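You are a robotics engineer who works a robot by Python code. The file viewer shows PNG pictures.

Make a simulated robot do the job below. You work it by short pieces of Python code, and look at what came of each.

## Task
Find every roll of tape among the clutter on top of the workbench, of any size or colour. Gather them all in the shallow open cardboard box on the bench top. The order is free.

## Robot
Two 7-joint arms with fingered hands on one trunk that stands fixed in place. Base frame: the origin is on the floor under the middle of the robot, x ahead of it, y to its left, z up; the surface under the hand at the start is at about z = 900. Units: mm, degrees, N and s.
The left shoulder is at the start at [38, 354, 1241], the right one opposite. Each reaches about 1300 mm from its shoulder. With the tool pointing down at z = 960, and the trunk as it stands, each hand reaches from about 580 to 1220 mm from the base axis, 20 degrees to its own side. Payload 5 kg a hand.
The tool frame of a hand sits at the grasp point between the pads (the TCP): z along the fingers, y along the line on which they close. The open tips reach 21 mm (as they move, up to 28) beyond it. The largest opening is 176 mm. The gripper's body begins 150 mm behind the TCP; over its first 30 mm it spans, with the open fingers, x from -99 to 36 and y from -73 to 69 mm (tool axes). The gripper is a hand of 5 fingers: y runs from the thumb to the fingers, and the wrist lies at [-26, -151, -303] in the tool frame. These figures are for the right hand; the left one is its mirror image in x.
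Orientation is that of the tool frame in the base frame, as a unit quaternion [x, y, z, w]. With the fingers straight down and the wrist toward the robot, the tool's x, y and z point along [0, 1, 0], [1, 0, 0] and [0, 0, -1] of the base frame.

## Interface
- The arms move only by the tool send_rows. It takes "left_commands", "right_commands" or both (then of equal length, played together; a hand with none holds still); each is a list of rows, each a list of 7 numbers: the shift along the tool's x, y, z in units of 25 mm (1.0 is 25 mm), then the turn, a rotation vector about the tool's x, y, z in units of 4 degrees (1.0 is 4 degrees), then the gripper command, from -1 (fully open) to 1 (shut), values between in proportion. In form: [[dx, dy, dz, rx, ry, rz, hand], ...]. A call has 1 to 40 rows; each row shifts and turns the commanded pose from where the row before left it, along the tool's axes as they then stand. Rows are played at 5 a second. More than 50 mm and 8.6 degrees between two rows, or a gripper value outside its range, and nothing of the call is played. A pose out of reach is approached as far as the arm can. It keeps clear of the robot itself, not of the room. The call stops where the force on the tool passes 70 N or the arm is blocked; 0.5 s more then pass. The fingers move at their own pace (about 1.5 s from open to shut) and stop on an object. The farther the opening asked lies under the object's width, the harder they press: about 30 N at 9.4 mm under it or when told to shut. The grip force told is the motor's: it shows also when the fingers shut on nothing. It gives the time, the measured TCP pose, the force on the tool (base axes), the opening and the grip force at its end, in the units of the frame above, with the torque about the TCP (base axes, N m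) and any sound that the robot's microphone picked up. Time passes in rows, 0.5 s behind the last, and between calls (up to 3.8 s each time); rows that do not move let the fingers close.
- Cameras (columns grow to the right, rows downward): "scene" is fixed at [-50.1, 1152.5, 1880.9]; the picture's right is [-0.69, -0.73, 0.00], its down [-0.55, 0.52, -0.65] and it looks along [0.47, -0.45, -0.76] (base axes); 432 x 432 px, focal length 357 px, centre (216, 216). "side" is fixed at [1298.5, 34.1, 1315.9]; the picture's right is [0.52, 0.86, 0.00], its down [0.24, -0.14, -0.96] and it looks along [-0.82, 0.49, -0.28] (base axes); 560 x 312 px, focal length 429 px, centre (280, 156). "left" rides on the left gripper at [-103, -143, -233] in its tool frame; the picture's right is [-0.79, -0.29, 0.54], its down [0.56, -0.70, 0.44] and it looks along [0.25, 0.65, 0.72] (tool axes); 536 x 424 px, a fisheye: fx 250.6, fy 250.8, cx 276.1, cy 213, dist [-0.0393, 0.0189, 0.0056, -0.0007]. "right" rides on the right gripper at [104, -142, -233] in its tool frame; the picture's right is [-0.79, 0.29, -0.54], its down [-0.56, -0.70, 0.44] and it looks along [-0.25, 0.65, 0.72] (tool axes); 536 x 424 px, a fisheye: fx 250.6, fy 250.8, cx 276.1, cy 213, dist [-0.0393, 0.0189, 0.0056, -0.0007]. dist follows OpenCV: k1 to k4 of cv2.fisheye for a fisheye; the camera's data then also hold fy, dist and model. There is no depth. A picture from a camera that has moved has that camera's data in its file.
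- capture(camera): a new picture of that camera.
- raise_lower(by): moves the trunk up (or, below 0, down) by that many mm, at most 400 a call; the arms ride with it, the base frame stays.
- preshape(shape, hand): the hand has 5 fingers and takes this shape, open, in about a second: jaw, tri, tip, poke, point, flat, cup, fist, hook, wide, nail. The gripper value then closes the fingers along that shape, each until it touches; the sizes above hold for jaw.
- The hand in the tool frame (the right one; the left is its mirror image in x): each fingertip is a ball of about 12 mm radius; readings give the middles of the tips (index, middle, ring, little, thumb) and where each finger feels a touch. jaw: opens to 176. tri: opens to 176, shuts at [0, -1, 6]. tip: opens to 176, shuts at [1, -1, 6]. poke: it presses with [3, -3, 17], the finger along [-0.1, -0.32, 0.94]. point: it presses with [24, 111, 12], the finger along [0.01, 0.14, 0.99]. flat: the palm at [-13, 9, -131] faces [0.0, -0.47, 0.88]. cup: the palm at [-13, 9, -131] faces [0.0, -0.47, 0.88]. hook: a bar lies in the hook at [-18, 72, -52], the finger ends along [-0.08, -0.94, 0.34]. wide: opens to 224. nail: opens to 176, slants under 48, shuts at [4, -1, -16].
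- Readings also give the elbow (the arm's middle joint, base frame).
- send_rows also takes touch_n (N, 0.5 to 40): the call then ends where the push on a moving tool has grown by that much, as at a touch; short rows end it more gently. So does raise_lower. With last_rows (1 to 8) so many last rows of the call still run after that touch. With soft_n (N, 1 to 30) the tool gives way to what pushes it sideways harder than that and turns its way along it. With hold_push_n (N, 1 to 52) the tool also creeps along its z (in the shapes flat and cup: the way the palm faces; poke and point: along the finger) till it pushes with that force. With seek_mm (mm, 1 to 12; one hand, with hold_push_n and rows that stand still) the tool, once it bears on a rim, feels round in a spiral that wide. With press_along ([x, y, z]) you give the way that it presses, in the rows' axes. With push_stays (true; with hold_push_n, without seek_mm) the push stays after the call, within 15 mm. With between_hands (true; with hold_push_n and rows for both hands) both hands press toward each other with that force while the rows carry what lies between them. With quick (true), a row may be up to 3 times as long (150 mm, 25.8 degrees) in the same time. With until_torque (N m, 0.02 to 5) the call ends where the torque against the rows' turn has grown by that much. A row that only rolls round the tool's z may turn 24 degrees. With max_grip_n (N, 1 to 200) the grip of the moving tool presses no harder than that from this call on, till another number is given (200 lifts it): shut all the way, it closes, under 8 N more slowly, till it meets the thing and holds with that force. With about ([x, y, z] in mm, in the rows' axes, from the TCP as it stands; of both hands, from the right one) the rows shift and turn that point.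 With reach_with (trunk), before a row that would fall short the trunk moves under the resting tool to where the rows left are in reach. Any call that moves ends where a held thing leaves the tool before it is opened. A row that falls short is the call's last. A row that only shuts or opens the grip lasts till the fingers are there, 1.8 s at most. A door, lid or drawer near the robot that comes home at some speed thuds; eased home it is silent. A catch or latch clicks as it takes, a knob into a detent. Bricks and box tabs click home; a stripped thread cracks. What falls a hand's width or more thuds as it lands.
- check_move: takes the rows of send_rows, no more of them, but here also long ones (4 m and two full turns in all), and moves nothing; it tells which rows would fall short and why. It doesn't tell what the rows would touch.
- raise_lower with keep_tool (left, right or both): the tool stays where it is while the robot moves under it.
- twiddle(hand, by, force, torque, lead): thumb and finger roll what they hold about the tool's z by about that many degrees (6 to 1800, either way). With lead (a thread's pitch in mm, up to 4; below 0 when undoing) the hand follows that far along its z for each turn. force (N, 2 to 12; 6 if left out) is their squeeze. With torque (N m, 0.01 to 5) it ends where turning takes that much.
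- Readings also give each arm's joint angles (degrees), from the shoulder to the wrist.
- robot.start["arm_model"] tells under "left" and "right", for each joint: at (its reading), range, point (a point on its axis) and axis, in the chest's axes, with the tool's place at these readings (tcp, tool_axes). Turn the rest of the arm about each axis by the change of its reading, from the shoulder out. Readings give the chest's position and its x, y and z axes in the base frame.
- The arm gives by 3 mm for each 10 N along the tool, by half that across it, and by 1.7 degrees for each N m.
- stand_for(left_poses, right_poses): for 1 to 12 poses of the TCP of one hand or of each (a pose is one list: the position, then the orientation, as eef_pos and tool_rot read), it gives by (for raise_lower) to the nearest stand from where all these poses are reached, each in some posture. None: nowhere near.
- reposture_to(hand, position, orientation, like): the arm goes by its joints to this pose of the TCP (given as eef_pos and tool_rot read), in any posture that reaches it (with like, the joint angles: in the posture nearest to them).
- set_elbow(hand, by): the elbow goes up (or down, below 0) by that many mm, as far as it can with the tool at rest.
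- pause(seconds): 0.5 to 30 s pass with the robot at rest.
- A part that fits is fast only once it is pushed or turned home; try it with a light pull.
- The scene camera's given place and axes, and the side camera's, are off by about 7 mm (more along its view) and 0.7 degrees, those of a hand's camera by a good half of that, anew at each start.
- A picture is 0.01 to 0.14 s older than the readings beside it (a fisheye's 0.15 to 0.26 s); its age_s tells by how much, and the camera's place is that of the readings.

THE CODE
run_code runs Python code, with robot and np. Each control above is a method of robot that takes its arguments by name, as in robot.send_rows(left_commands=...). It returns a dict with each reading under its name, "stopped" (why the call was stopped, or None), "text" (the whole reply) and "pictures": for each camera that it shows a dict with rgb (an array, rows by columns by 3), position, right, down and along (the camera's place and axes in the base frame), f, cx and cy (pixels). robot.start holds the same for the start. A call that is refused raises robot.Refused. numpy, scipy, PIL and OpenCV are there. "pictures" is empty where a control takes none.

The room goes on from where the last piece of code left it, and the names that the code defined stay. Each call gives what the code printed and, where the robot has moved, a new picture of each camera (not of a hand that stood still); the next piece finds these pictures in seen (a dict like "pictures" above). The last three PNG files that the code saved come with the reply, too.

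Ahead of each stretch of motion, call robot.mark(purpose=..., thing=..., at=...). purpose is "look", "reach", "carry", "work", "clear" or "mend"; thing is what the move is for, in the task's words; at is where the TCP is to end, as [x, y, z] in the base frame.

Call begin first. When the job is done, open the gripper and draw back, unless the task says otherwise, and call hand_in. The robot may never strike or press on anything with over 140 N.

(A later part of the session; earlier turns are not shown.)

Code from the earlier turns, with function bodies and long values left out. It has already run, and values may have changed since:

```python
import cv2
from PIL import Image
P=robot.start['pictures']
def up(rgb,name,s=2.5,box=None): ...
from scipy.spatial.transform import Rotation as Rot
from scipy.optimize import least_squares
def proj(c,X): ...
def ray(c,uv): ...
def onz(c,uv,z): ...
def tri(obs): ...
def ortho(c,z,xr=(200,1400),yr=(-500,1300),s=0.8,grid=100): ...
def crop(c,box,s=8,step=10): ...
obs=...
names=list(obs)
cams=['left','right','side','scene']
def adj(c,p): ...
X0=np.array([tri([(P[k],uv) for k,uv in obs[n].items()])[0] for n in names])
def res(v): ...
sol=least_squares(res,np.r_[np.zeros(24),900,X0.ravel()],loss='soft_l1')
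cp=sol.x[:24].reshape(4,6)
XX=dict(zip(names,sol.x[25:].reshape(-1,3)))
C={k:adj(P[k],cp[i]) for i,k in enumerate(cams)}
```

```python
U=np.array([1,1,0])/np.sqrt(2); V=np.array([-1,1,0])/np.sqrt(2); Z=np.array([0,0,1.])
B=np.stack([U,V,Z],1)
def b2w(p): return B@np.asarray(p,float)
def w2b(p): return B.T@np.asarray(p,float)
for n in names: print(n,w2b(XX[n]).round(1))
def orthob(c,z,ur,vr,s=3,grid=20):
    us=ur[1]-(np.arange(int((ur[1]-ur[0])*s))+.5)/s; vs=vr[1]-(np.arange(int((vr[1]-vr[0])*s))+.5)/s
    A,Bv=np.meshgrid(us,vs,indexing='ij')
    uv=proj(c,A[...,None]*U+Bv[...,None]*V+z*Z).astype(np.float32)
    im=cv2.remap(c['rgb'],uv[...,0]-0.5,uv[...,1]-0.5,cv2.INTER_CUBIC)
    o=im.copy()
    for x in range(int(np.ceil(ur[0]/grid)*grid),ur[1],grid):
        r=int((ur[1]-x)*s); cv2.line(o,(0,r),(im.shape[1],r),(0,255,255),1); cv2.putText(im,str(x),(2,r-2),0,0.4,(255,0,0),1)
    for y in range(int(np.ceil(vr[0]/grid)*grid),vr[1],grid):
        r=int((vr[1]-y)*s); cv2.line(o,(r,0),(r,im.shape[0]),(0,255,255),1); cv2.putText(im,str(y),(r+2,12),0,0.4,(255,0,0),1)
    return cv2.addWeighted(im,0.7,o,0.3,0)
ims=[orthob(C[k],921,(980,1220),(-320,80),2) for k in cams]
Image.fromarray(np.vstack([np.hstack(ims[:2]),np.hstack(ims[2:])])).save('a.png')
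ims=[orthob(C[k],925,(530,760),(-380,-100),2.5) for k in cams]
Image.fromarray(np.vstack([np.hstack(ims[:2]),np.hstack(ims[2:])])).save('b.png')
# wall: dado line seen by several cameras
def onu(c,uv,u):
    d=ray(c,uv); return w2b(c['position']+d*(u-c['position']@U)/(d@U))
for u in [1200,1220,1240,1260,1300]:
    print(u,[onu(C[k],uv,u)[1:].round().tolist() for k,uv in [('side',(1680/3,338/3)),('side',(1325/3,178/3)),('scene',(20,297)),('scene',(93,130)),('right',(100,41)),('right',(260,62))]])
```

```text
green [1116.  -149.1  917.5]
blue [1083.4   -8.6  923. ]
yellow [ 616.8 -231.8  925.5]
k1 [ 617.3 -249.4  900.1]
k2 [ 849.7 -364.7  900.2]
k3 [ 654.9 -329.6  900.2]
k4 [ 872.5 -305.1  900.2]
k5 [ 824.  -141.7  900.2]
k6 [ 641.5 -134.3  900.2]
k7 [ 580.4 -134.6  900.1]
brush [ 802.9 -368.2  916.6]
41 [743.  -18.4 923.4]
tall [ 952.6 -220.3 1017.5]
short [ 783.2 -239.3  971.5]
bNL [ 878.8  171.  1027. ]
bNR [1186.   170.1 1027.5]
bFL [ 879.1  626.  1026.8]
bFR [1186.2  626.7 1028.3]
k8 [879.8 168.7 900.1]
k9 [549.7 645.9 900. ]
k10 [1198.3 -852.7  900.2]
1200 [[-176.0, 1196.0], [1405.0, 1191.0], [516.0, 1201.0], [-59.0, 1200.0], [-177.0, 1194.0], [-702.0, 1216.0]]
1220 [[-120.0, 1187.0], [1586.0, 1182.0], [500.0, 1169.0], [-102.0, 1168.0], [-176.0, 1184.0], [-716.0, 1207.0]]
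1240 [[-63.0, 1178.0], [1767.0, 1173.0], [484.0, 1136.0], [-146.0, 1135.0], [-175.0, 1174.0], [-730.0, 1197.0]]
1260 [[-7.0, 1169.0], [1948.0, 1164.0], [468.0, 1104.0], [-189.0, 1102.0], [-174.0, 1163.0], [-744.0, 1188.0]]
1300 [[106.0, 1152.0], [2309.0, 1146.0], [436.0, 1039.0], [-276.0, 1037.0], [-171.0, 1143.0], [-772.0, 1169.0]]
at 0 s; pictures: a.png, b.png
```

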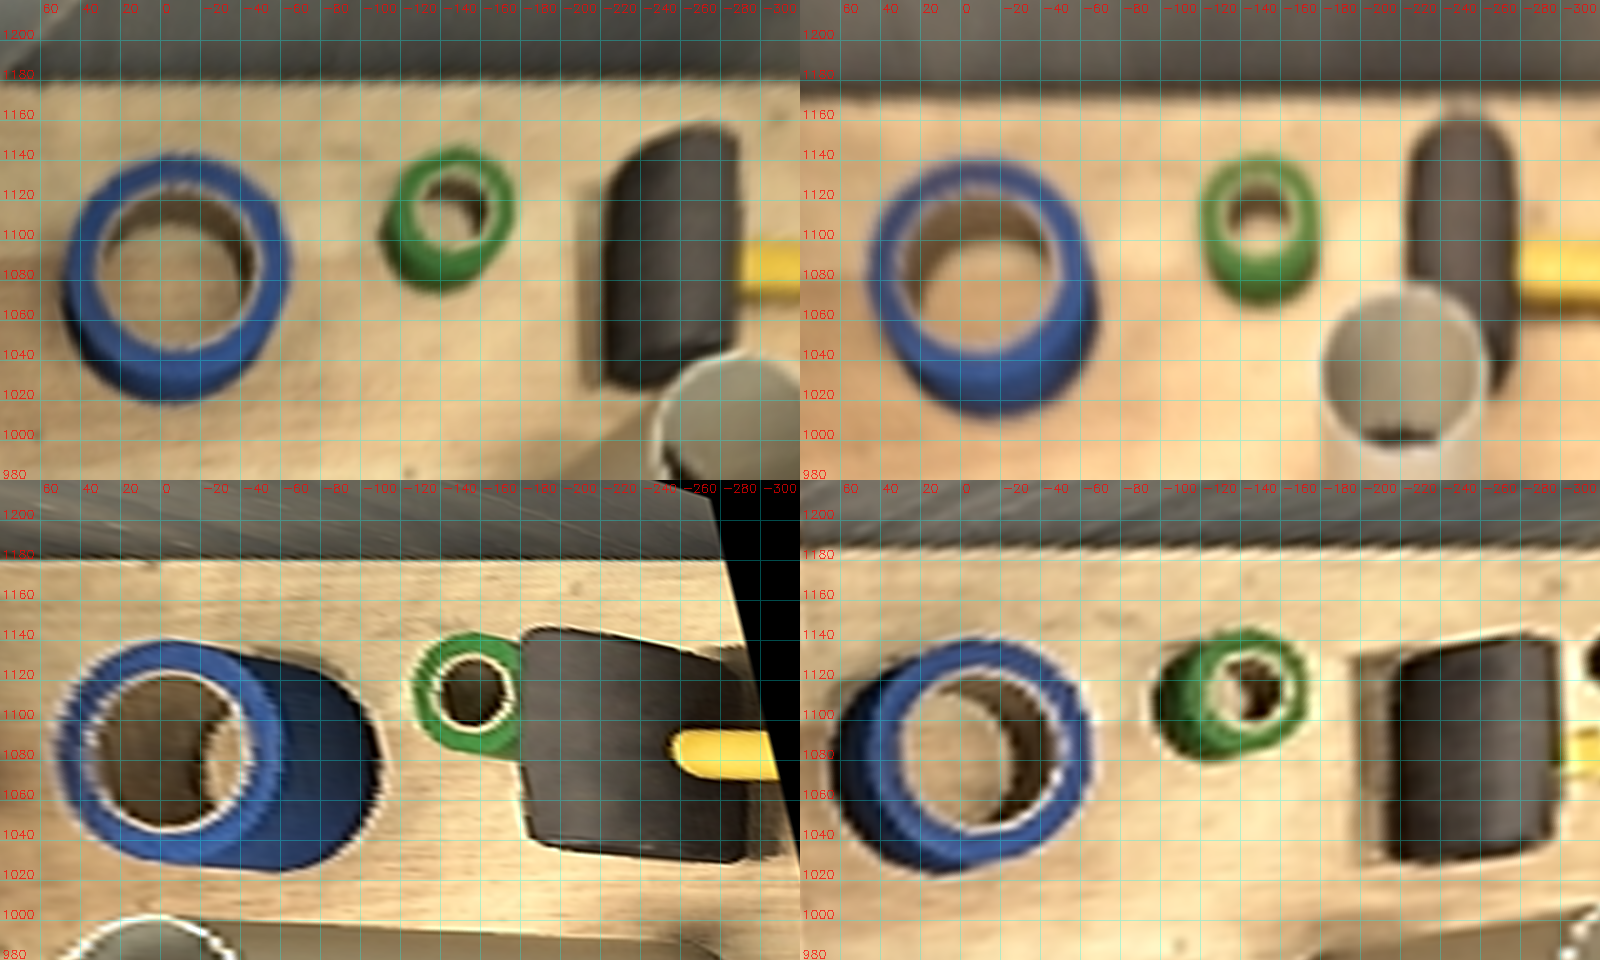

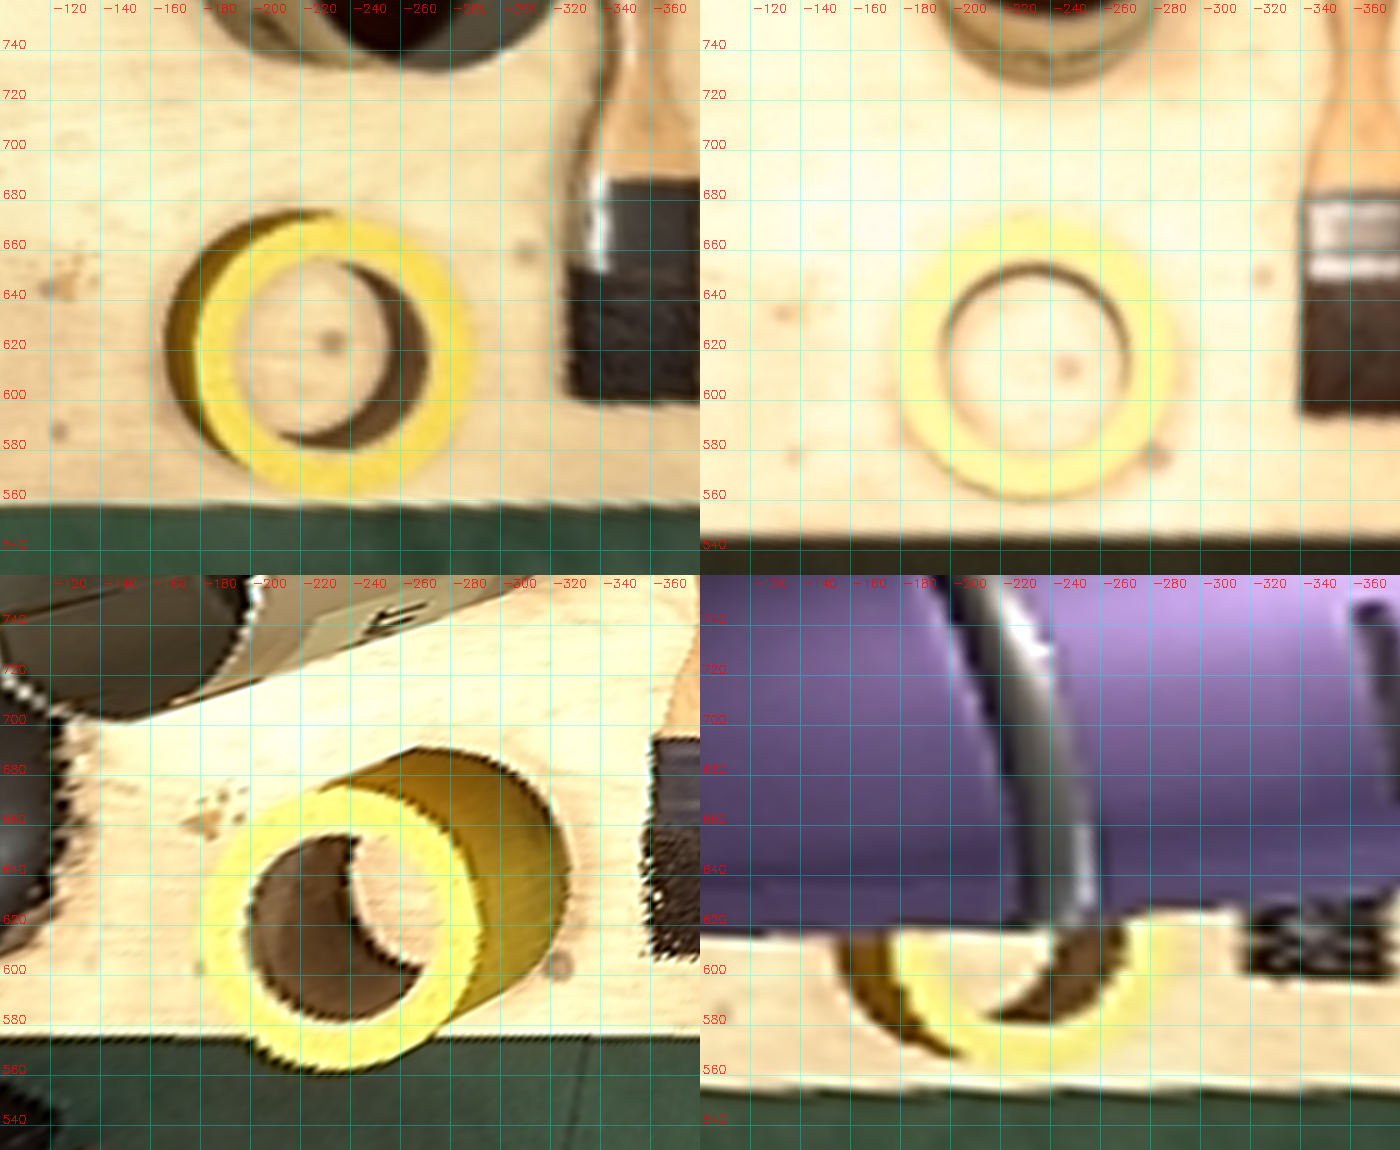

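```python
from scipy.spatial.transform import Slerp
from scipy.interpolate import PchipInterpolator
st=dict(robot.start)
def ori(theta,phi):
    t=np.radians(theta); y=np.cos(t)*U-np.sin(t)*V; z=-Z; x=np.cross(y,z)
    return Rot.from_matrix(np.stack([x,y,z],1))*Rot.from_rotvec([0,np.radians(phi),0])
def cur(): return np.array(st['left_eef_pos'],float),Rot.from_quat(st['left_tool_rot'])
def g_of(w): return float(np.clip(1-2*w/176,-1,1))
def torows(ps,Rs,gs,start=None):
    p,R=start or cur(); rows=[]
    for q,Q,g in zip(ps,Rs,gs):
        rows.append([*(R.inv().apply(q-p)/25),*(np.degrees((R.inv()*Q).as_rotvec())/4),float(g)]); p,R=q,Q
    return [[float(a) for a in r] for r in rows]
def path(wps,g0,vmax=40,amax=14,wmax=7,start=None,vend=0):
    # wps: (bench pos, Rot, grip); a smooth curve through them with eased ends
    p0,R0=start or cur()
    pts=np.array([w2b(p0)]+[np.array(w[0],float) for w in wps]); Rs=Rot.concatenate([R0]+[w[1] for w in wps]); gs=[g0]+[w[2] for w in wps]
    seg=[max(np.linalg.norm(pts[i+1]-pts[i]),np.degrees((Rs[i].inv()*Rs[i+1]).magnitude())*vmax/wmax,1e-3) for i in range(len(wps))]
    k=np.r_[0,np.cumsum(seg)]; f=PchipInterpolator(k,pts); rv=PchipInterpolator(k,(R0.inv()*Rs).as_rotvec())
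    t=np.linspace(0,k[-1],1500); Pp=f(t); Rv=rv(t)
    ds=np.maximum(np.linalg.norm(np.diff(Pp,axis=0),axis=1),np.degrees(np.linalg.norm(np.diff(Rv,axis=0),axis=1))*vmax/wmax)+1e-9
    s=np.r_[0,np.cumsum(ds)]; sm=(s[1:]+s[:-1])/2
    v=np.minimum(vmax,np.minimum(np.sqrt(2*amax*sm),np.sqrt(vend**2+2*amax*(s[-1]-sm))))
    T=np.r_[0,np.cumsum(ds/v)]; n=int(np.ceil(T[-1])); tt=np.interp(np.arange(1,n+1)*T[-1]/n,T,t)
    ps=[b2w(q) for q in f(tt)]; Q=[R0*Rot.from_rotvec(r) for r in rv(tt)]
    return torows(ps,Q,np.interp(tt,k,gs),(p0,R0)),f(tt)
def show(r):
    global st
    st={**st,**r}; p,R=cur()
    tips=np.array([w2b(p+R.apply(t)) for t in st['left_fingertips']])
    print('t',st['t'],'stopped',r.get('stopped'),'| tcp(b)',w2b(p).round(1),'F',st['left_ft_force'],'M',st['left_moment'],'w',st['left_grip_width'],'gf',st['left_grasp_force'])
    print(' tips tool',st['left_fingertips']); print(' tips bench',tips.round(1).tolist()); print(' q',st['left_joint angles'],'elbow(b)',w2b(st['left_elbow']).round())
    for l in r['text'].split('\n'):
        if not l.startswith(('right_','left_eef','left_tool','left_ft','left_mom','left_gri','left_gra','left_fingertips','left_joint','left_elbow','chest','trunk','t:')): print('  ',l)
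def chk(wps):
    rows=torows([b2w(w[0]) for w in wps],[w[1] for w in wps],[0]*len(wps)); print(robot.check_move(left_commands=rows)['text'])
Rb=ori(90,8); Rg=ori(95,16); Ry=ori(90,5)
chk([((1080,-9,1000),Rb),((1080,-9,920),Rb),((1060,-9,1090),Rb),((1050,460,1090),Rb),((1050,460,922),Rb),((1050,460,1090),Rb),((1100,-149,1090),Rg),((1114,-149,920),Rg),((1100,-149,1090),Rg)])
chk([((900,0,1100),Ry),((615,-232,1090),Ry),((615,-232,920),Ry),((615,-232,1090),Ry),((965,310,1090),Ry),((965,310,922),Ry)])
```

```text
every row is in reach
left fingertips at the last pose, as now bent (base frame): [[941.0, 590.0, 1085.0], [963.0, 609.0, 1093.0], [983.0, 625.0, 1108.0], [994.0, 638.0, 1146.0], [819.0, 750.0, 1089.0]]
every row is in reach
left fingertips at the last pose, as now bent (base frame): [[528.0, 823.0, 915.0], [549.0, 844.0, 917.0], [569.0, 863.0, 927.0], [584.0, 882.0, 961.0], [393.0, 972.0, 917.0]]
at 0 s; pictures: scene, side
```

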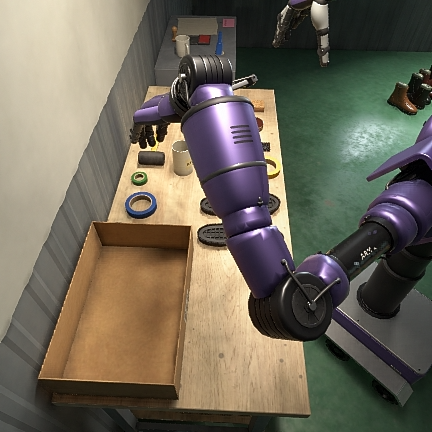

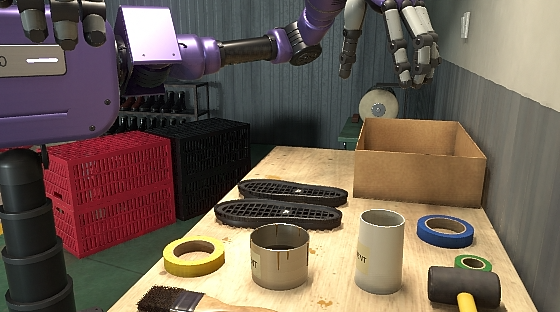

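```python
robot.mark(purpose='reach',thing='blue roll of tape',at=b2w((1081,-9,922)).round().tolist())
r=robot.preshape(shape='tri',hand='left'); show(r)
rows,pp=path([((1045,8,1075),ori(88,8),g_of(150)),((1078,-8.6,975),Rb,g_of(142))],-1)
print(len(rows))
r=robot.send_rows(left_commands=rows); show(r)
```

```text
t 0.9 stopped None | tcp(b) [ 912.6   77.4 1227.4] F [-0.3, 0.6, -0.1] M [0.05, 0.01, -0.02] w 174.1 gf 0.0
 tips tool [[-15.5, 99.1, 5.6], [14.7, 99.8, 6.9], [44.7, -12.3, -93.9], [63.9, -16.3, -99.1], [0.3, -100.2, 4.4]]
 tips bench [[971.7, -3.6, 1221.6], [993.6, 17.2, 1220.5], [935.1, 117.1, 1321.6], [945.9, 133.5, 1327.0], [842.0, 148.4, 1223.1]]
 q [32.7, 93.0, 7.0, 110.3, 91.8, -87.1, 20.4] elbow(b) [ 642.  565. 1282.]
   left_shape: tri
13
t 4.8 stopped None | tcp(b) [1079.5  -13.2  973.5] F [0.3, -0.3, -0.2] M [0.04, -0.05, 0.01] w 143.2 gf 0.0
 tips tool [[-14.6, 84.3, 7.2], [15.4, 84.0, 6.8], [42.9, -11.6, -97.2], [64.4, -13.8, -108.2], [0.1, -86.0, 5.2]]
 tips bench [[1065.7, -97.5, 965.2], [1095.3, -97.3, 969.9], [1108.2, -0.5, 1075.7], [1127.9, 1.7, 1089.6], [1080.7, 72.8, 967.4]]
 q [-34.8, 110.0, 25.9, 81.2, 135.9, -48.0, -61.1] elbow(b) [ 706.  450. 1368.]
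   left_shape: tri
   left joints allow a turn about the tool's z of: [110.0, -50.0]
at 5 s; pictures: scene, left, side
```

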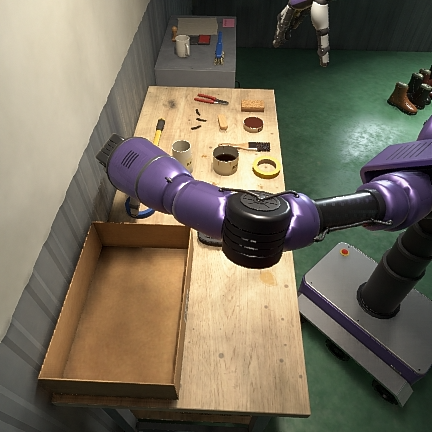

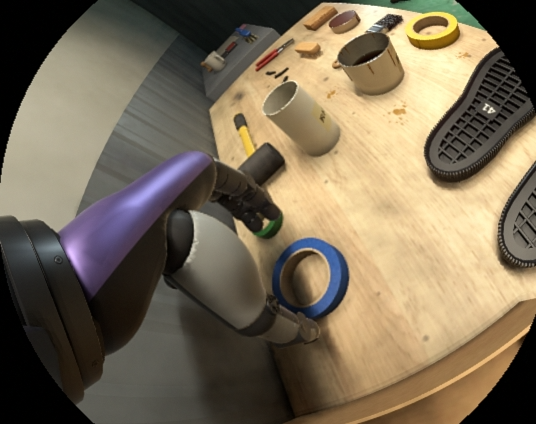

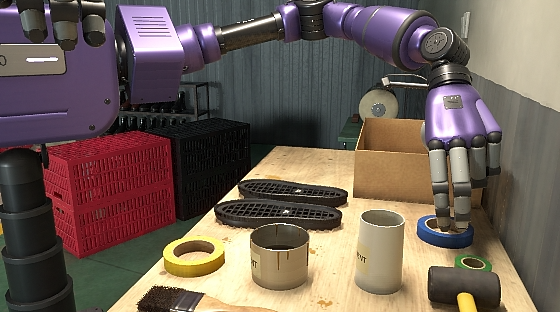

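```python
def upd(k):
    c=dict(seen[k])
    return adj(c,cp[cams.index(k)]) if k in('side','scene') else c
def circ(cen,r,z): 
    a=np.linspace(0,2*np.pi,48); return np.array([b2w((cen[0]+r*np.cos(t),cen[1]+r*np.sin(t),z)) for t in a])
def over(c,box,s,curves=(),pts=()):
    im=crop(c,box,s,20)
    for cu in curves:
        uv=(proj(c,cu)-box[:2])*s; cv2.polylines(im,[uv.round().astype(np.int32)],False,(255,0,255),1)
    for p in pts:
        uv=(proj(c,p)-box[:2])*s; cv2.circle(im,tuple(int(a) for a in uv.round()),4,(255,0,0),-1)
    return im
p,R=cur(); print(np.degrees((Rb.inv()*R).as_rotvec()))
tips=[p+R.apply(t) for t in st['left_fingertips']]
cv=[circ((1083.4,-8.6),56,924),circ((1083.4,-8.6),38,924),circ((1116,-149),29.5,919)]
wall=[np.array([b2w((1200,v,z)) for z in (900,1400)]) for v in(-80,0,80,140)]
Image.fromarray(over(upd('side'),(380,0,560,300),4,cv+wall,tips)).save('a.png')
Image.fromarray(over(upd('left'),(200,140,400,370),5,cv,tips)).save('b.png')
Image.fromarray(crop(upd('scene'),(90,70,310,290),5,20)).save('c.png')
```

```text
[-0.66545974  0.17256405  0.15567145]
at 5 s; pictures: a.png, b.png, c.png
```

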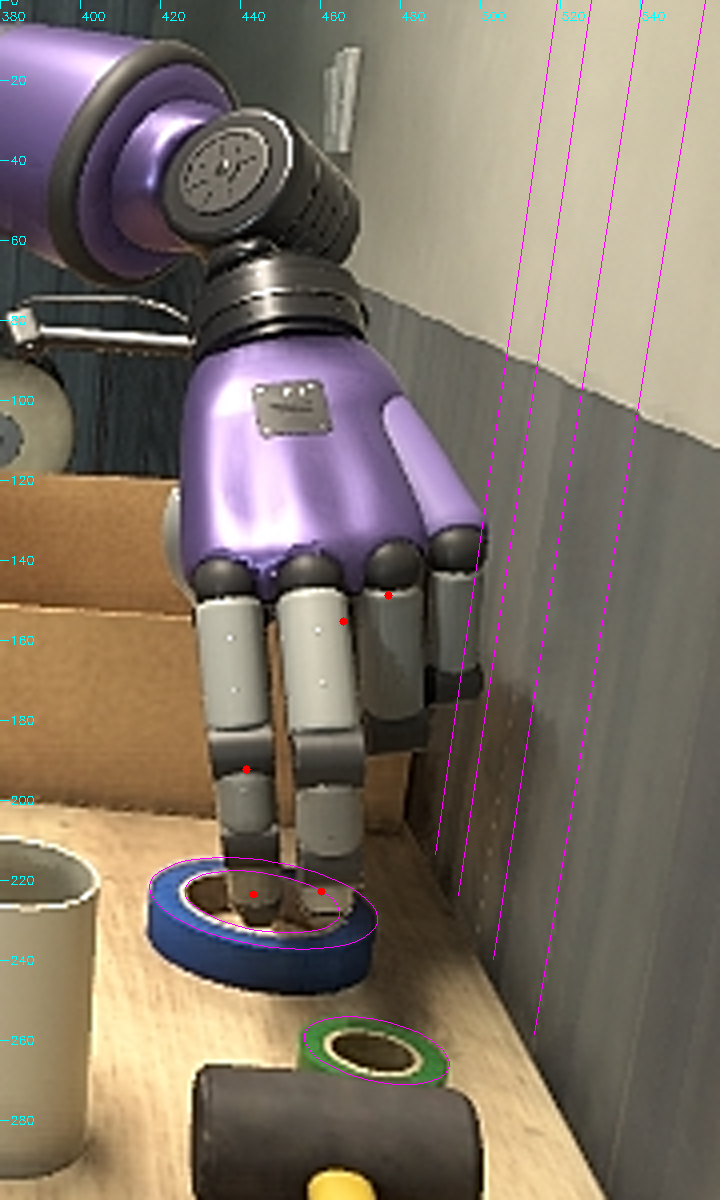

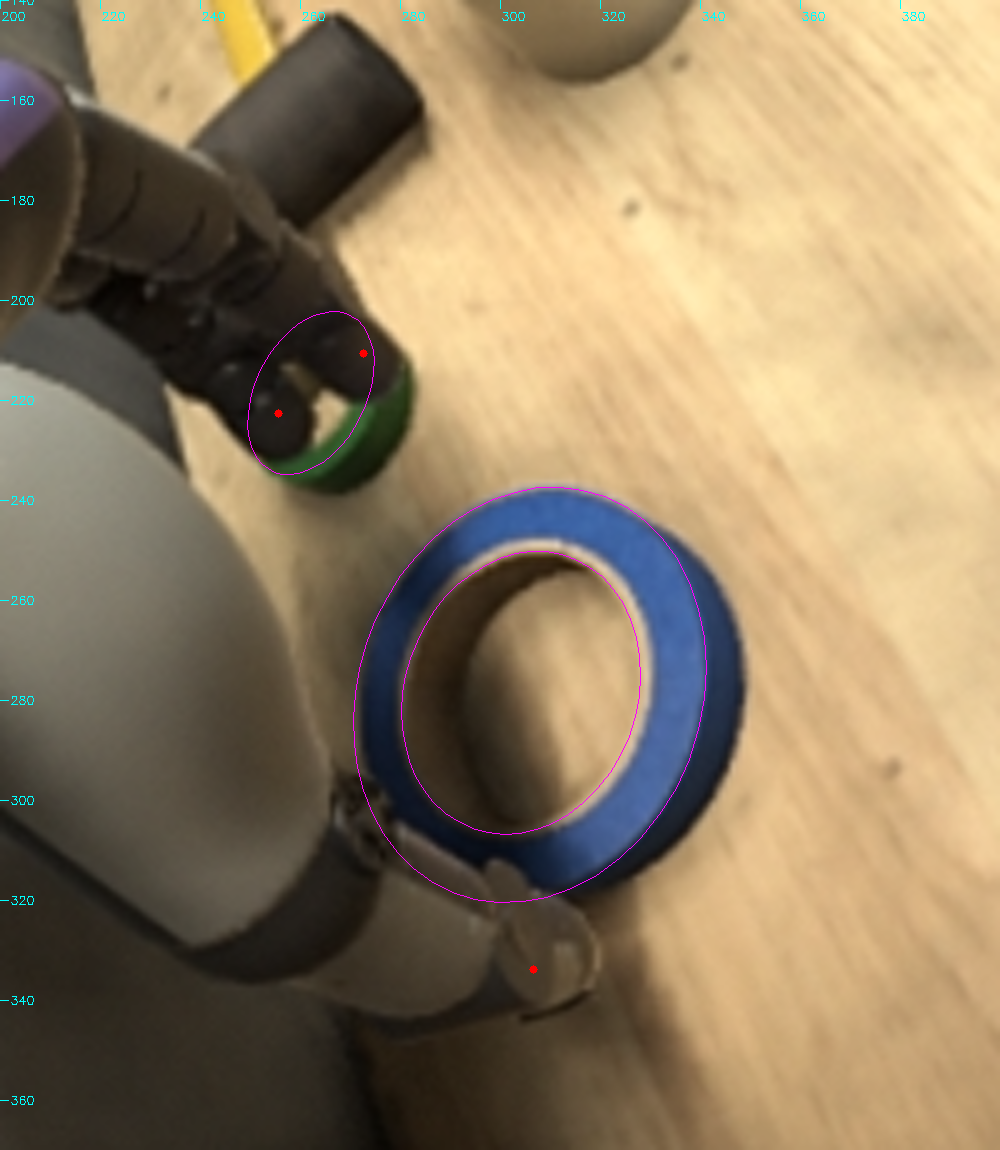

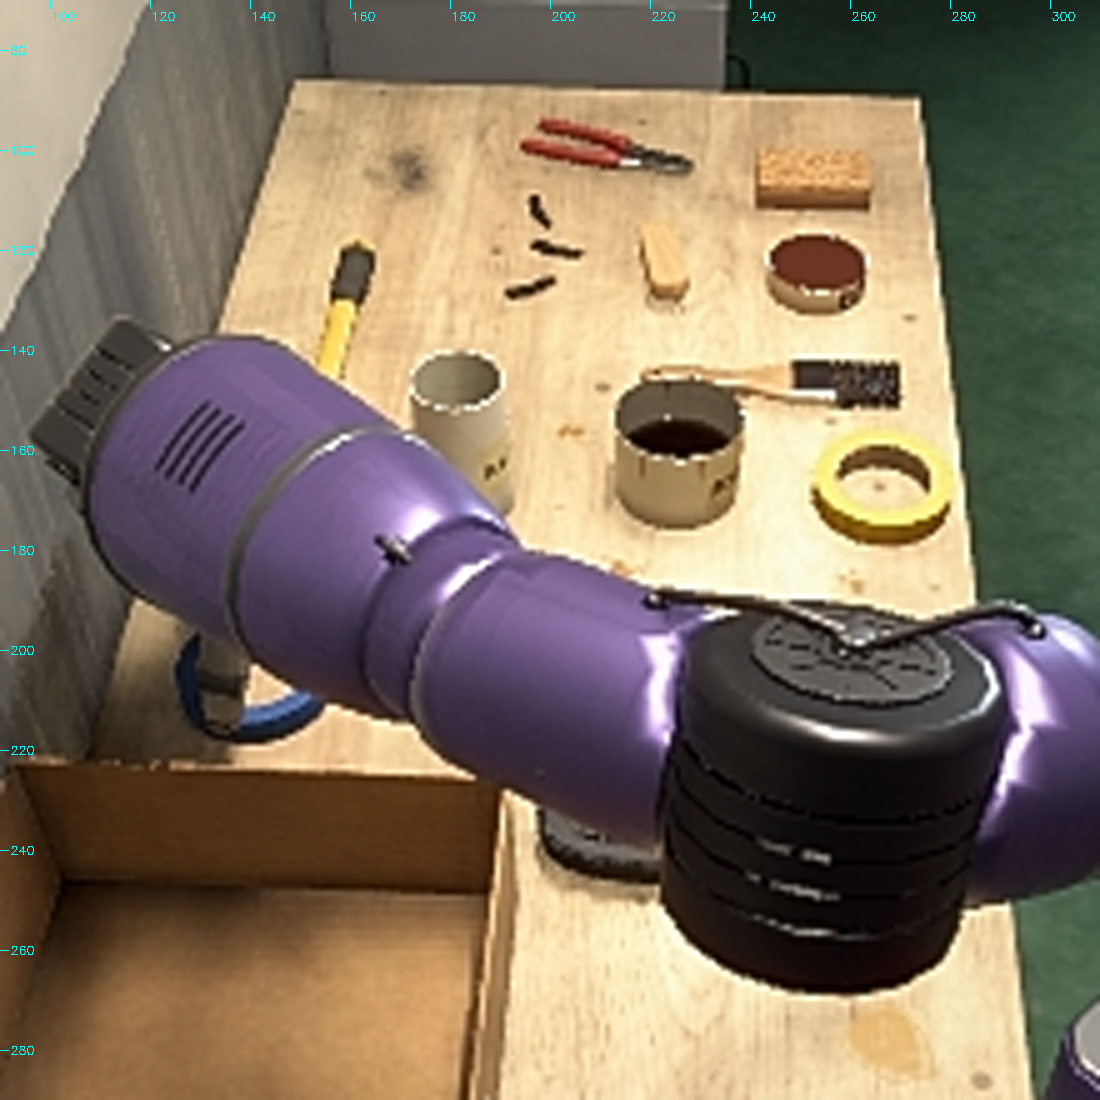

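```python
def onv(c,uv,v):
    d=ray(c,uv); return w2b(c['position']+d*(v-c['position']@V)/(d@V))
c=upd('side')
for uv,v in [((502,137),-50),((500,171),-50),((486,184),-55),((470,50),138)]:
    q=onv(c,uv,v); print(q.round(),R.inv().apply(b2w(q)-p).round())
rows,pp=path([((1081.5,-8.6,923),Rb,g_of(140))],g_of(142),vmax=20,amax=8)
r=robot.send_rows(left_commands=rows,touch_n=6); show(r)
if not r['stopped']:
    r=robot.send_rows(left_commands=[[0,0,0,0,0,0,g_of(95)]],max_grip_n=15); show(r)
```

```text
[1157.  -50. 1127.] [  99.   38. -141.]
[1162.  -50. 1062.] [ 95.  37. -75.]
[1140.  -55. 1036.] [ 69.  42. -53.]
[1116.  138. 1276.] [  79. -148. -296.]
t 7.4 stopped None | tcp(b) [1081.7   -8.2  924.6] F [0.0, 0.6, -0.5] M [-0.04, -0.03, -0.05] w 140.8 gf 0.0
 tips tool [[-15.2, 82.8, 7.2], [16.1, 82.0, 6.8], [42.9, -13.1, -97.2], [63.4, -14.3, -107.7], [-0.1, -84.1, 5.7]]
 tips bench [[1067.4, -90.9, 915.3], [1098.3, -90.3, 920.1], [1110.6, 4.8, 1026.9], [1129.4, 5.9, 1040.1], [1082.7, 75.9, 919.0]]
 q [-40.0, 109.6, 27.1, 80.8, 136.8, -45.2, -63.7] elbow(b) [ 712.  446. 1350.]
   left_shape: tri
   left joints allow a turn about the tool's z of: [70.0, -50.0]
t 8.9 stopped None | tcp(b) [1081.7   -8.5  924.8] F [-0.1, -0.6, -1.1] M [0.0, -0.01, 0.0] w 94.3 gf 0.1
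 tips tool [[-15.3, 58.2, 7.0], [14.9, 59.1, 6.4], [43.4, -13.0, -96.9], [63.1, -14.6, -108.6], [0.1, -61.1, 5.4]]
 tips bench [[1067.4, -66.6, 915.7], [1097.2, -67.6, 920.5], [1111.1, 4.4, 1026.8], [1129.0, 5.9, 1041.2], [1082.8, 52.6, 919.5]]
 q [-40.0, 109.6, 27.1, 80.8, 136.8, -45.2, -63.7] elbow(b) [ 712.  446. 1350.]
   left_mean force: [0.03, 0.15, 0.02]
   left_shape: tri
   left joints allow a turn about the tool's z of: [70.0, -50.0]
at 9 s; pictures: scene, left, side
```

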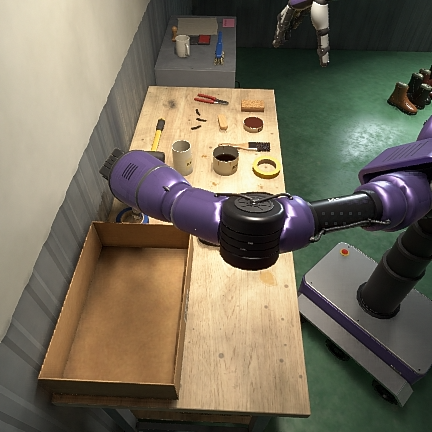

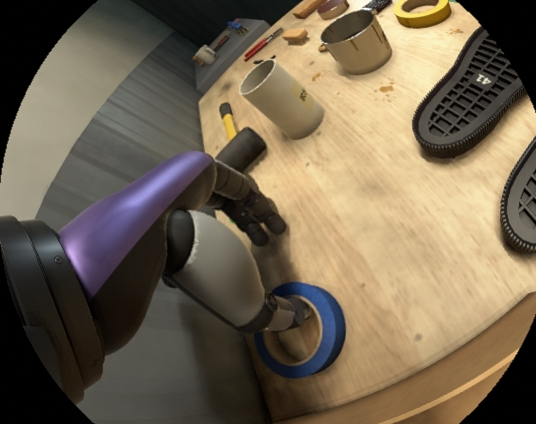

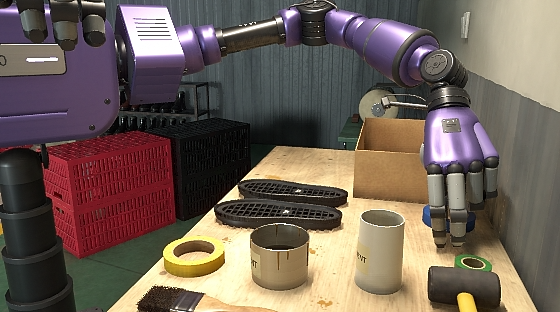

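```python
p,R=cur(); tips=[p+R.apply(t) for t in st['left_fingertips']]
Image.fromarray(over(upd('side'),(390,140,530,290),7,cv,tips)).save('a.png')
Image.fromarray(over(upd('left'),(200,180,400,400),5,cv,tips)).save('b.png')
ims=[orthob(upd(k),924,(980,1220),(-180,200),2) for k in ['left','scene','side']]+[orthob(upd('left'),900,(980,1220),(-180,200),2)]
Image.fromarray(np.vstack([np.hstack(ims[:2]),np.hstack(ims[2:])])).save('c.png')
print(r['text'])
```

```text
t: 8.9
left_eef_pos: [770.9, 758.9, 924.8]
left_tool_rot: [0.922, 0.38, 0.065, -0.027]
left_ft_force: [-0.1, -0.6, -1.1]
left_mean force: [0.03, 0.15, 0.02]
left_moment: [0.0, -0.01, 0.0]
left_grip_width: 94.3
left_grasp_force: 0.1
left_shape: tri
left_fingertips: [[-15.3, 58.2, 7.0], [14.9, 59.1, 6.4], [43.4, -13.0, -96.9], [63.1, -14.6, -108.6], [0.1, -61.1, 5.4]]
left_joint angles: [-40.0, 109.6, 27.1, 80.8, 136.8, -45.2, -63.7]
left_elbow: [187.9, 818.4, 1350.1]
right_eef_pos: [654.7, 104.0, 1314.7]
right_tool_rot: [0.707, 0.708, -0.002, -0.001]
right_ft_force: [-0.2, -1.0, -0.1]
right_mean force: [-0.13, -0.07, 0.28]
right_moment: [0.02, 0.01, -0.01]
right_grip_width: 175.6
right_grasp_force: 0.1
right_shape: jaw
right_fingertips: [[10.8, 100.3, 4.9], [-18.7, 99.9, 7.1], [-48.3, 101.5, 0.7], [-75.9, 98.1, -31.5], [0.1, -101.2, 4.1]]
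right_joint angles: [125.6, 6.0, -79.2, 90.8, -96.1, 100.3, -96.4]
right_elbow: [461.2, -371.3, 1509.7]
left joints allow a turn about the tool's z of: [70.0, -50.0]
trunk travel left (down, up): [-400.0, 401.0]
chest position: [35.7, -0.2, 1243.9]
chest axes: [[0.9965, 0.0, -0.0837], [0.0, 1.0, -0.0001], [0.0837, 0.0002, 0.9965]]
at 9 s; pictures: a.png, b.png, c.png
```

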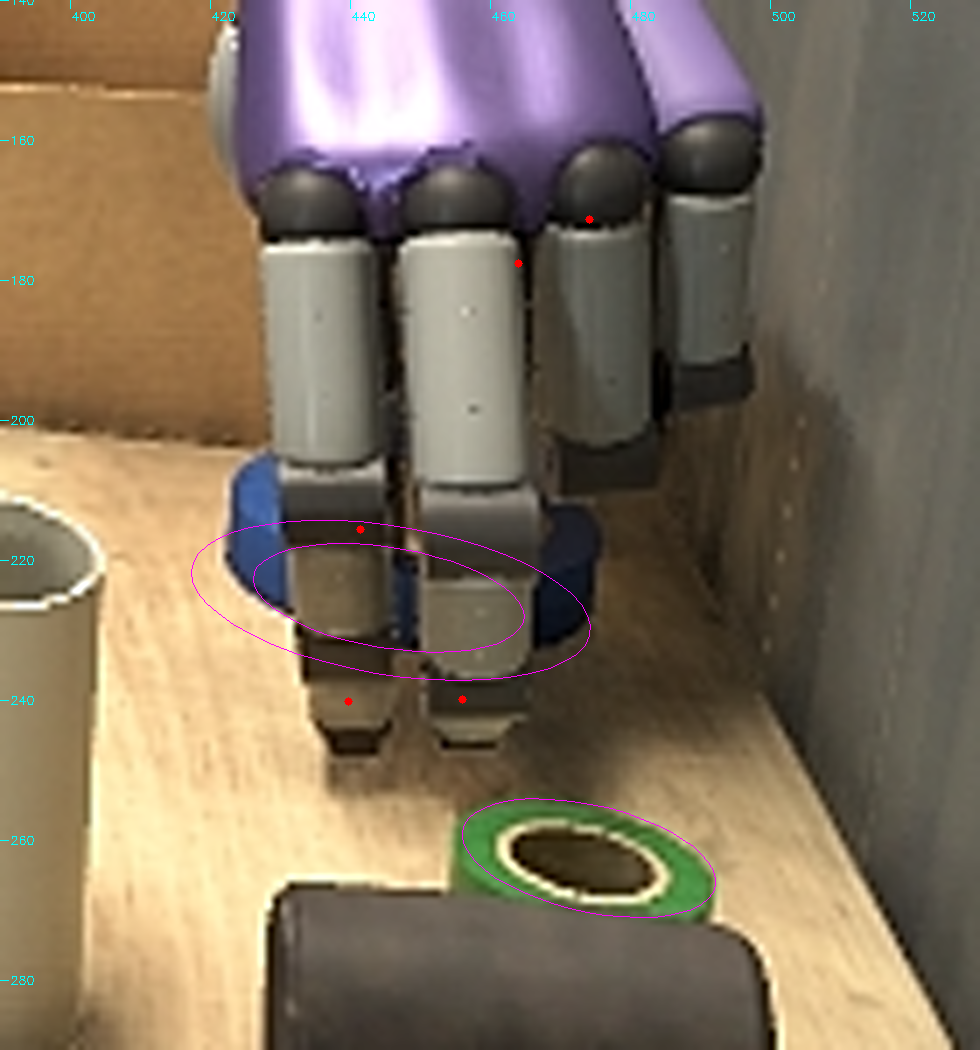

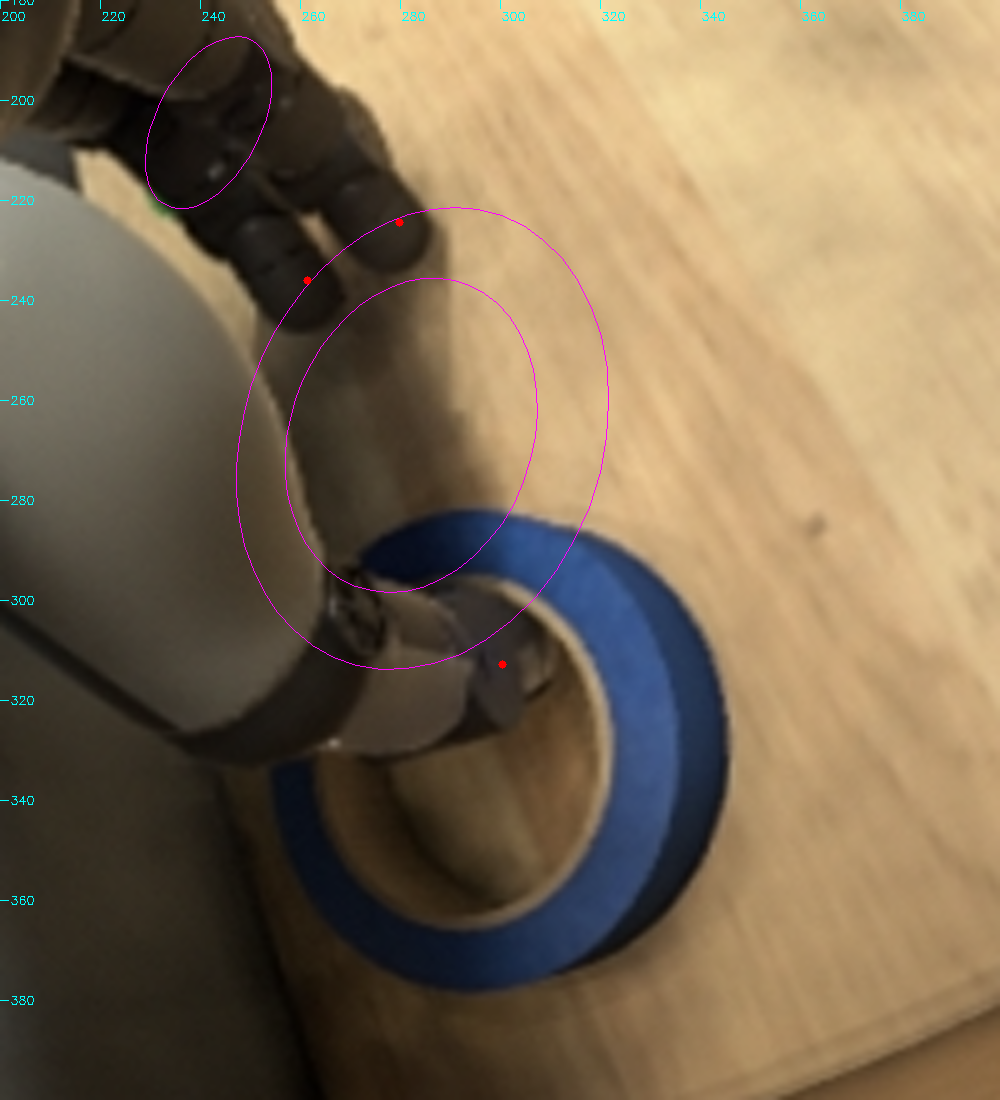

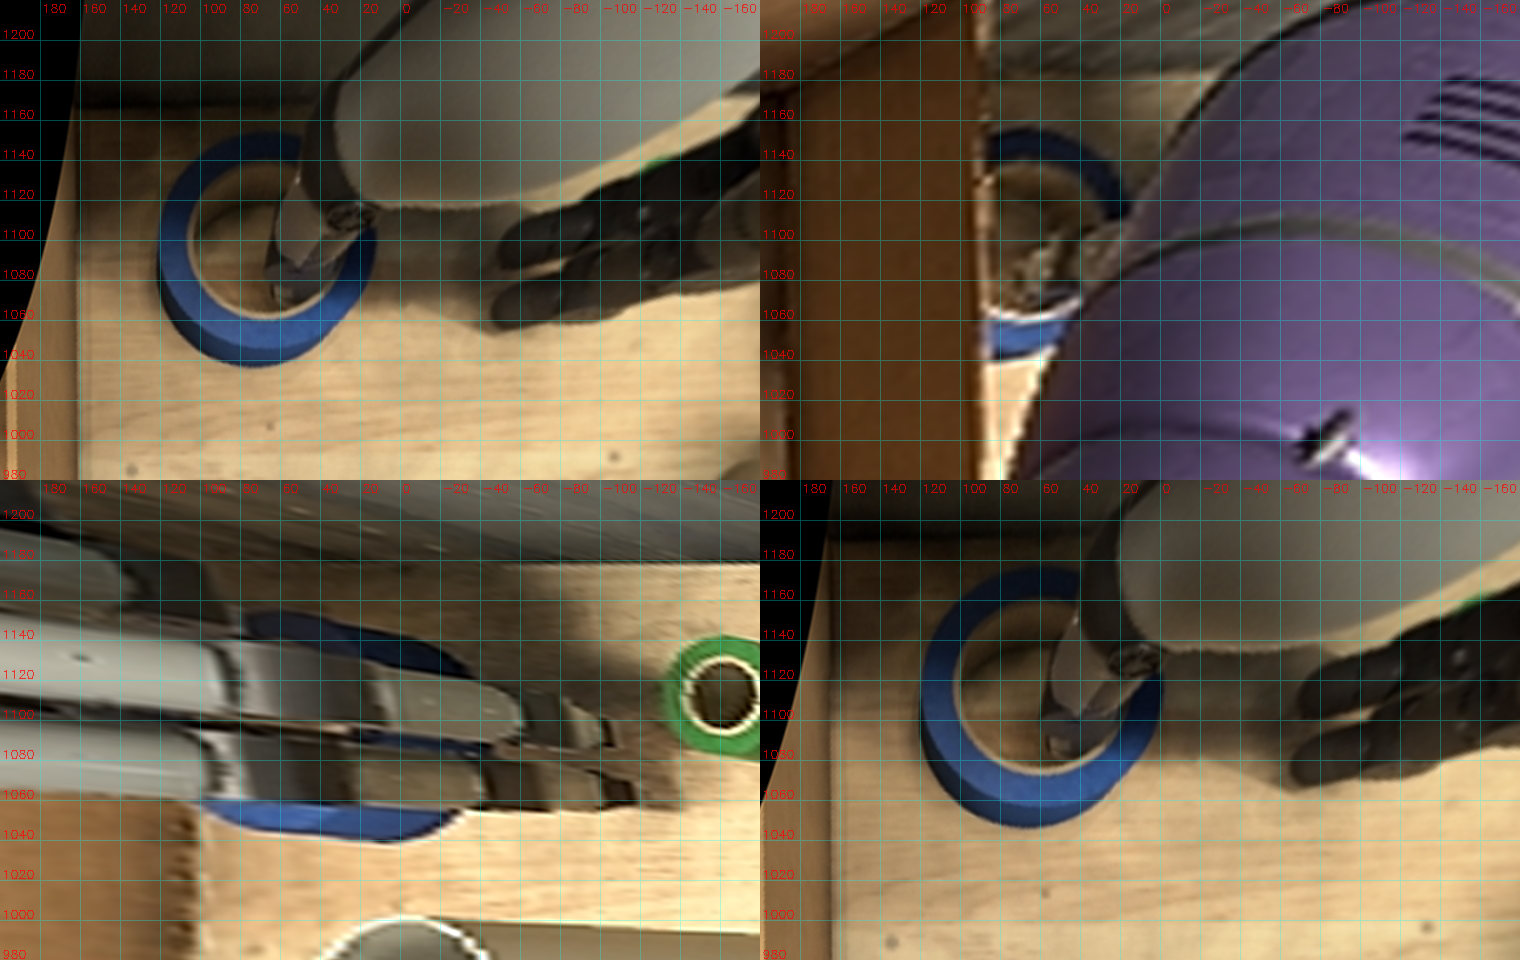

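```python
robot.mark(purpose='mend',thing='blue roll of tape',at=b2w((1098.5,21,921.5)).round().tolist())
rows,pp=path([((1098.5,21,921.5),Rb,g_of(40))],g_of(95),vmax=8,amax=5)
r=robot.send_rows(left_commands=rows,touch_n=4); show(r)
if not r['stopped']:
    r=robot.send_rows(left_commands=[[0,0,0,0,0,0,g_of(w)] for w in (32,25,19,14,9,4)],max_grip_n=12); show(r)
```

```text
t 11.2 stopped stopped in row 6 (left hand): the force on the tool changed by as much as was asked; the commanded pose now lies on the row's line, as far along as the tool got | tcp(b) [1095.5   17.6  923.4] F [-0.2, -0.1, 0.2] M [0.04, 0.0, -0.01] w 37.1 gf 11.7
 tips tool [[-14.8, 27.1, 5.0], [15.6, 28.2, 4.1], [42.7, -11.9, -104.0], [63.5, -12.8, -114.6], [-1.2, -23.6, 3.3]]
 tips bench [[1081.5, -9.5, 916.6], [1111.5, -10.6, 921.6], [1123.7, 30.2, 1032.1], [1142.9, 31.2, 1045.5], [1094.8, 41.2, 919.8]]
 q [-40.2, 108.4, 26.9, 78.1, 138.6, -47.1, -67.1] elbow(b) [ 711.  455. 1344.]
   left_shape: tri
   left joints allow a turn about the tool's z of: [60.0, -50.0]
   stopped in row 6 (left hand): the force on the tool changed by as much as was asked; the commanded pose now lies on the row's line, as far along as the tool got
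at 11 s; pictures: scene, left, side
```

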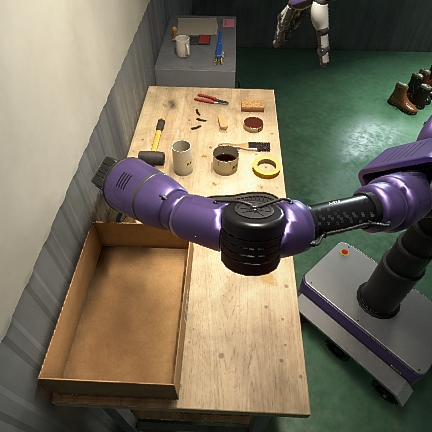

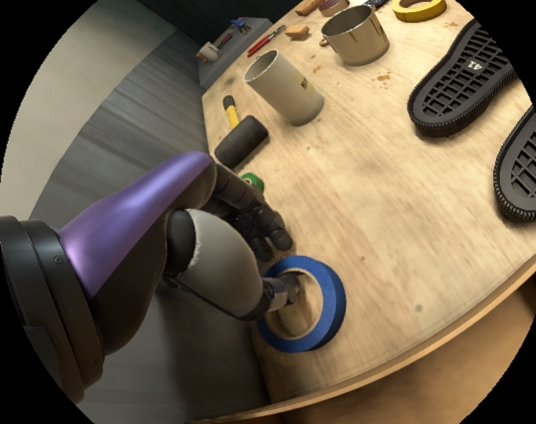

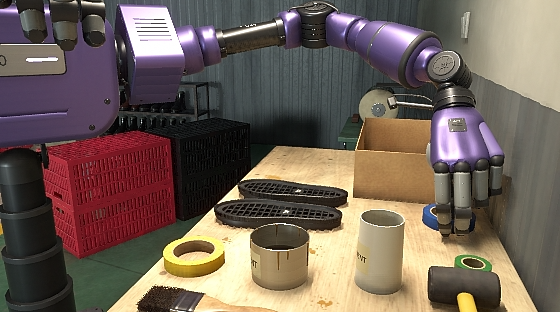

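```python
p,R=cur(); tips=[p+R.apply(t) for t in st['left_fingertips']]
def bright(c,g=0.6):
    c=dict(c); c['rgb']=(255*(c['rgb']/255.)**g).astype(np.uint8); return c
Image.fromarray(over(bright(upd('side')),(400,160,520,280),8,[],tips)).save('a.png')
Image.fromarray(over(bright(upd('left')),(200,180,370,370),6,[circ((1100,67),56,924),circ((1100,67),38,924)],tips)).save('b.png')
ims=[orthob(bright(upd(k)),924,(980,1220),(-180,200),2) for k in ['left','scene']]
Image.fromarray(np.hstack(ims)).save('c.png')
print(r['text'])
```

```text
t: 11.2
left_eef_pos: [762.2, 787.1, 923.4]
left_tool_rot: [0.922, 0.382, 0.064, -0.023]
left_ft_force: [-0.2, -0.1, 0.2]
left_moment: [0.04, 0.0, -0.01]
left_grip_width: 37.1
left_grasp_force: 11.7
left_shape: tri
left_fingertips: [[-14.8, 27.1, 5.0], [15.6, 28.2, 4.1], [42.7, -11.9, -104.0], [63.5, -12.8, -114.6], [-1.2, -23.6, 3.3]]
left_joint angles: [-40.2, 108.4, 26.9, 78.1, 138.6, -47.1, -67.1]
left_elbow: [180.5, 824.4, 1344.3]
right_eef_pos: [654.4, 103.9, 1314.9]
right_tool_rot: [0.707, 0.708, -0.002, -0.001]
right_ft_force: [0.0, -0.5, -0.7]
right_moment: [-0.01, -0.05, -0.02]
right_grip_width: 175.6
right_grasp_force: 0.1
right_shape: jaw
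right_fingertips: [[10.8, 100.3, 4.9], [-18.7, 99.9, 7.1], [-48.3, 101.5, 0.7], [-75.9, 98.1, -31.5], [0.1, -101.2, 4.1]]
right_joint angles: [125.6, 6.1, -79.2, 90.8, -96.1, 100.3, -96.4]
right_elbow: [462.3, -371.4, 1510.3]
left joints allow a turn about the tool's z of: [60.0, -50.0]
trunk travel left (down, up): [-402.0, 399.0]
chest position: [35.5, -0.1, 1244.1]
chest axes: [[0.9965, 0.0, -0.0834], [0.0, 1.0, -0.0003], [0.0834, 0.0003, 0.9965]]
stopped in row 6 (left hand): the force on the tool changed by as much as was asked; the commanded pose now lies on the row's line, as far along as the tool got
at 11 s; pictures: a.png, b.png, c.png
```

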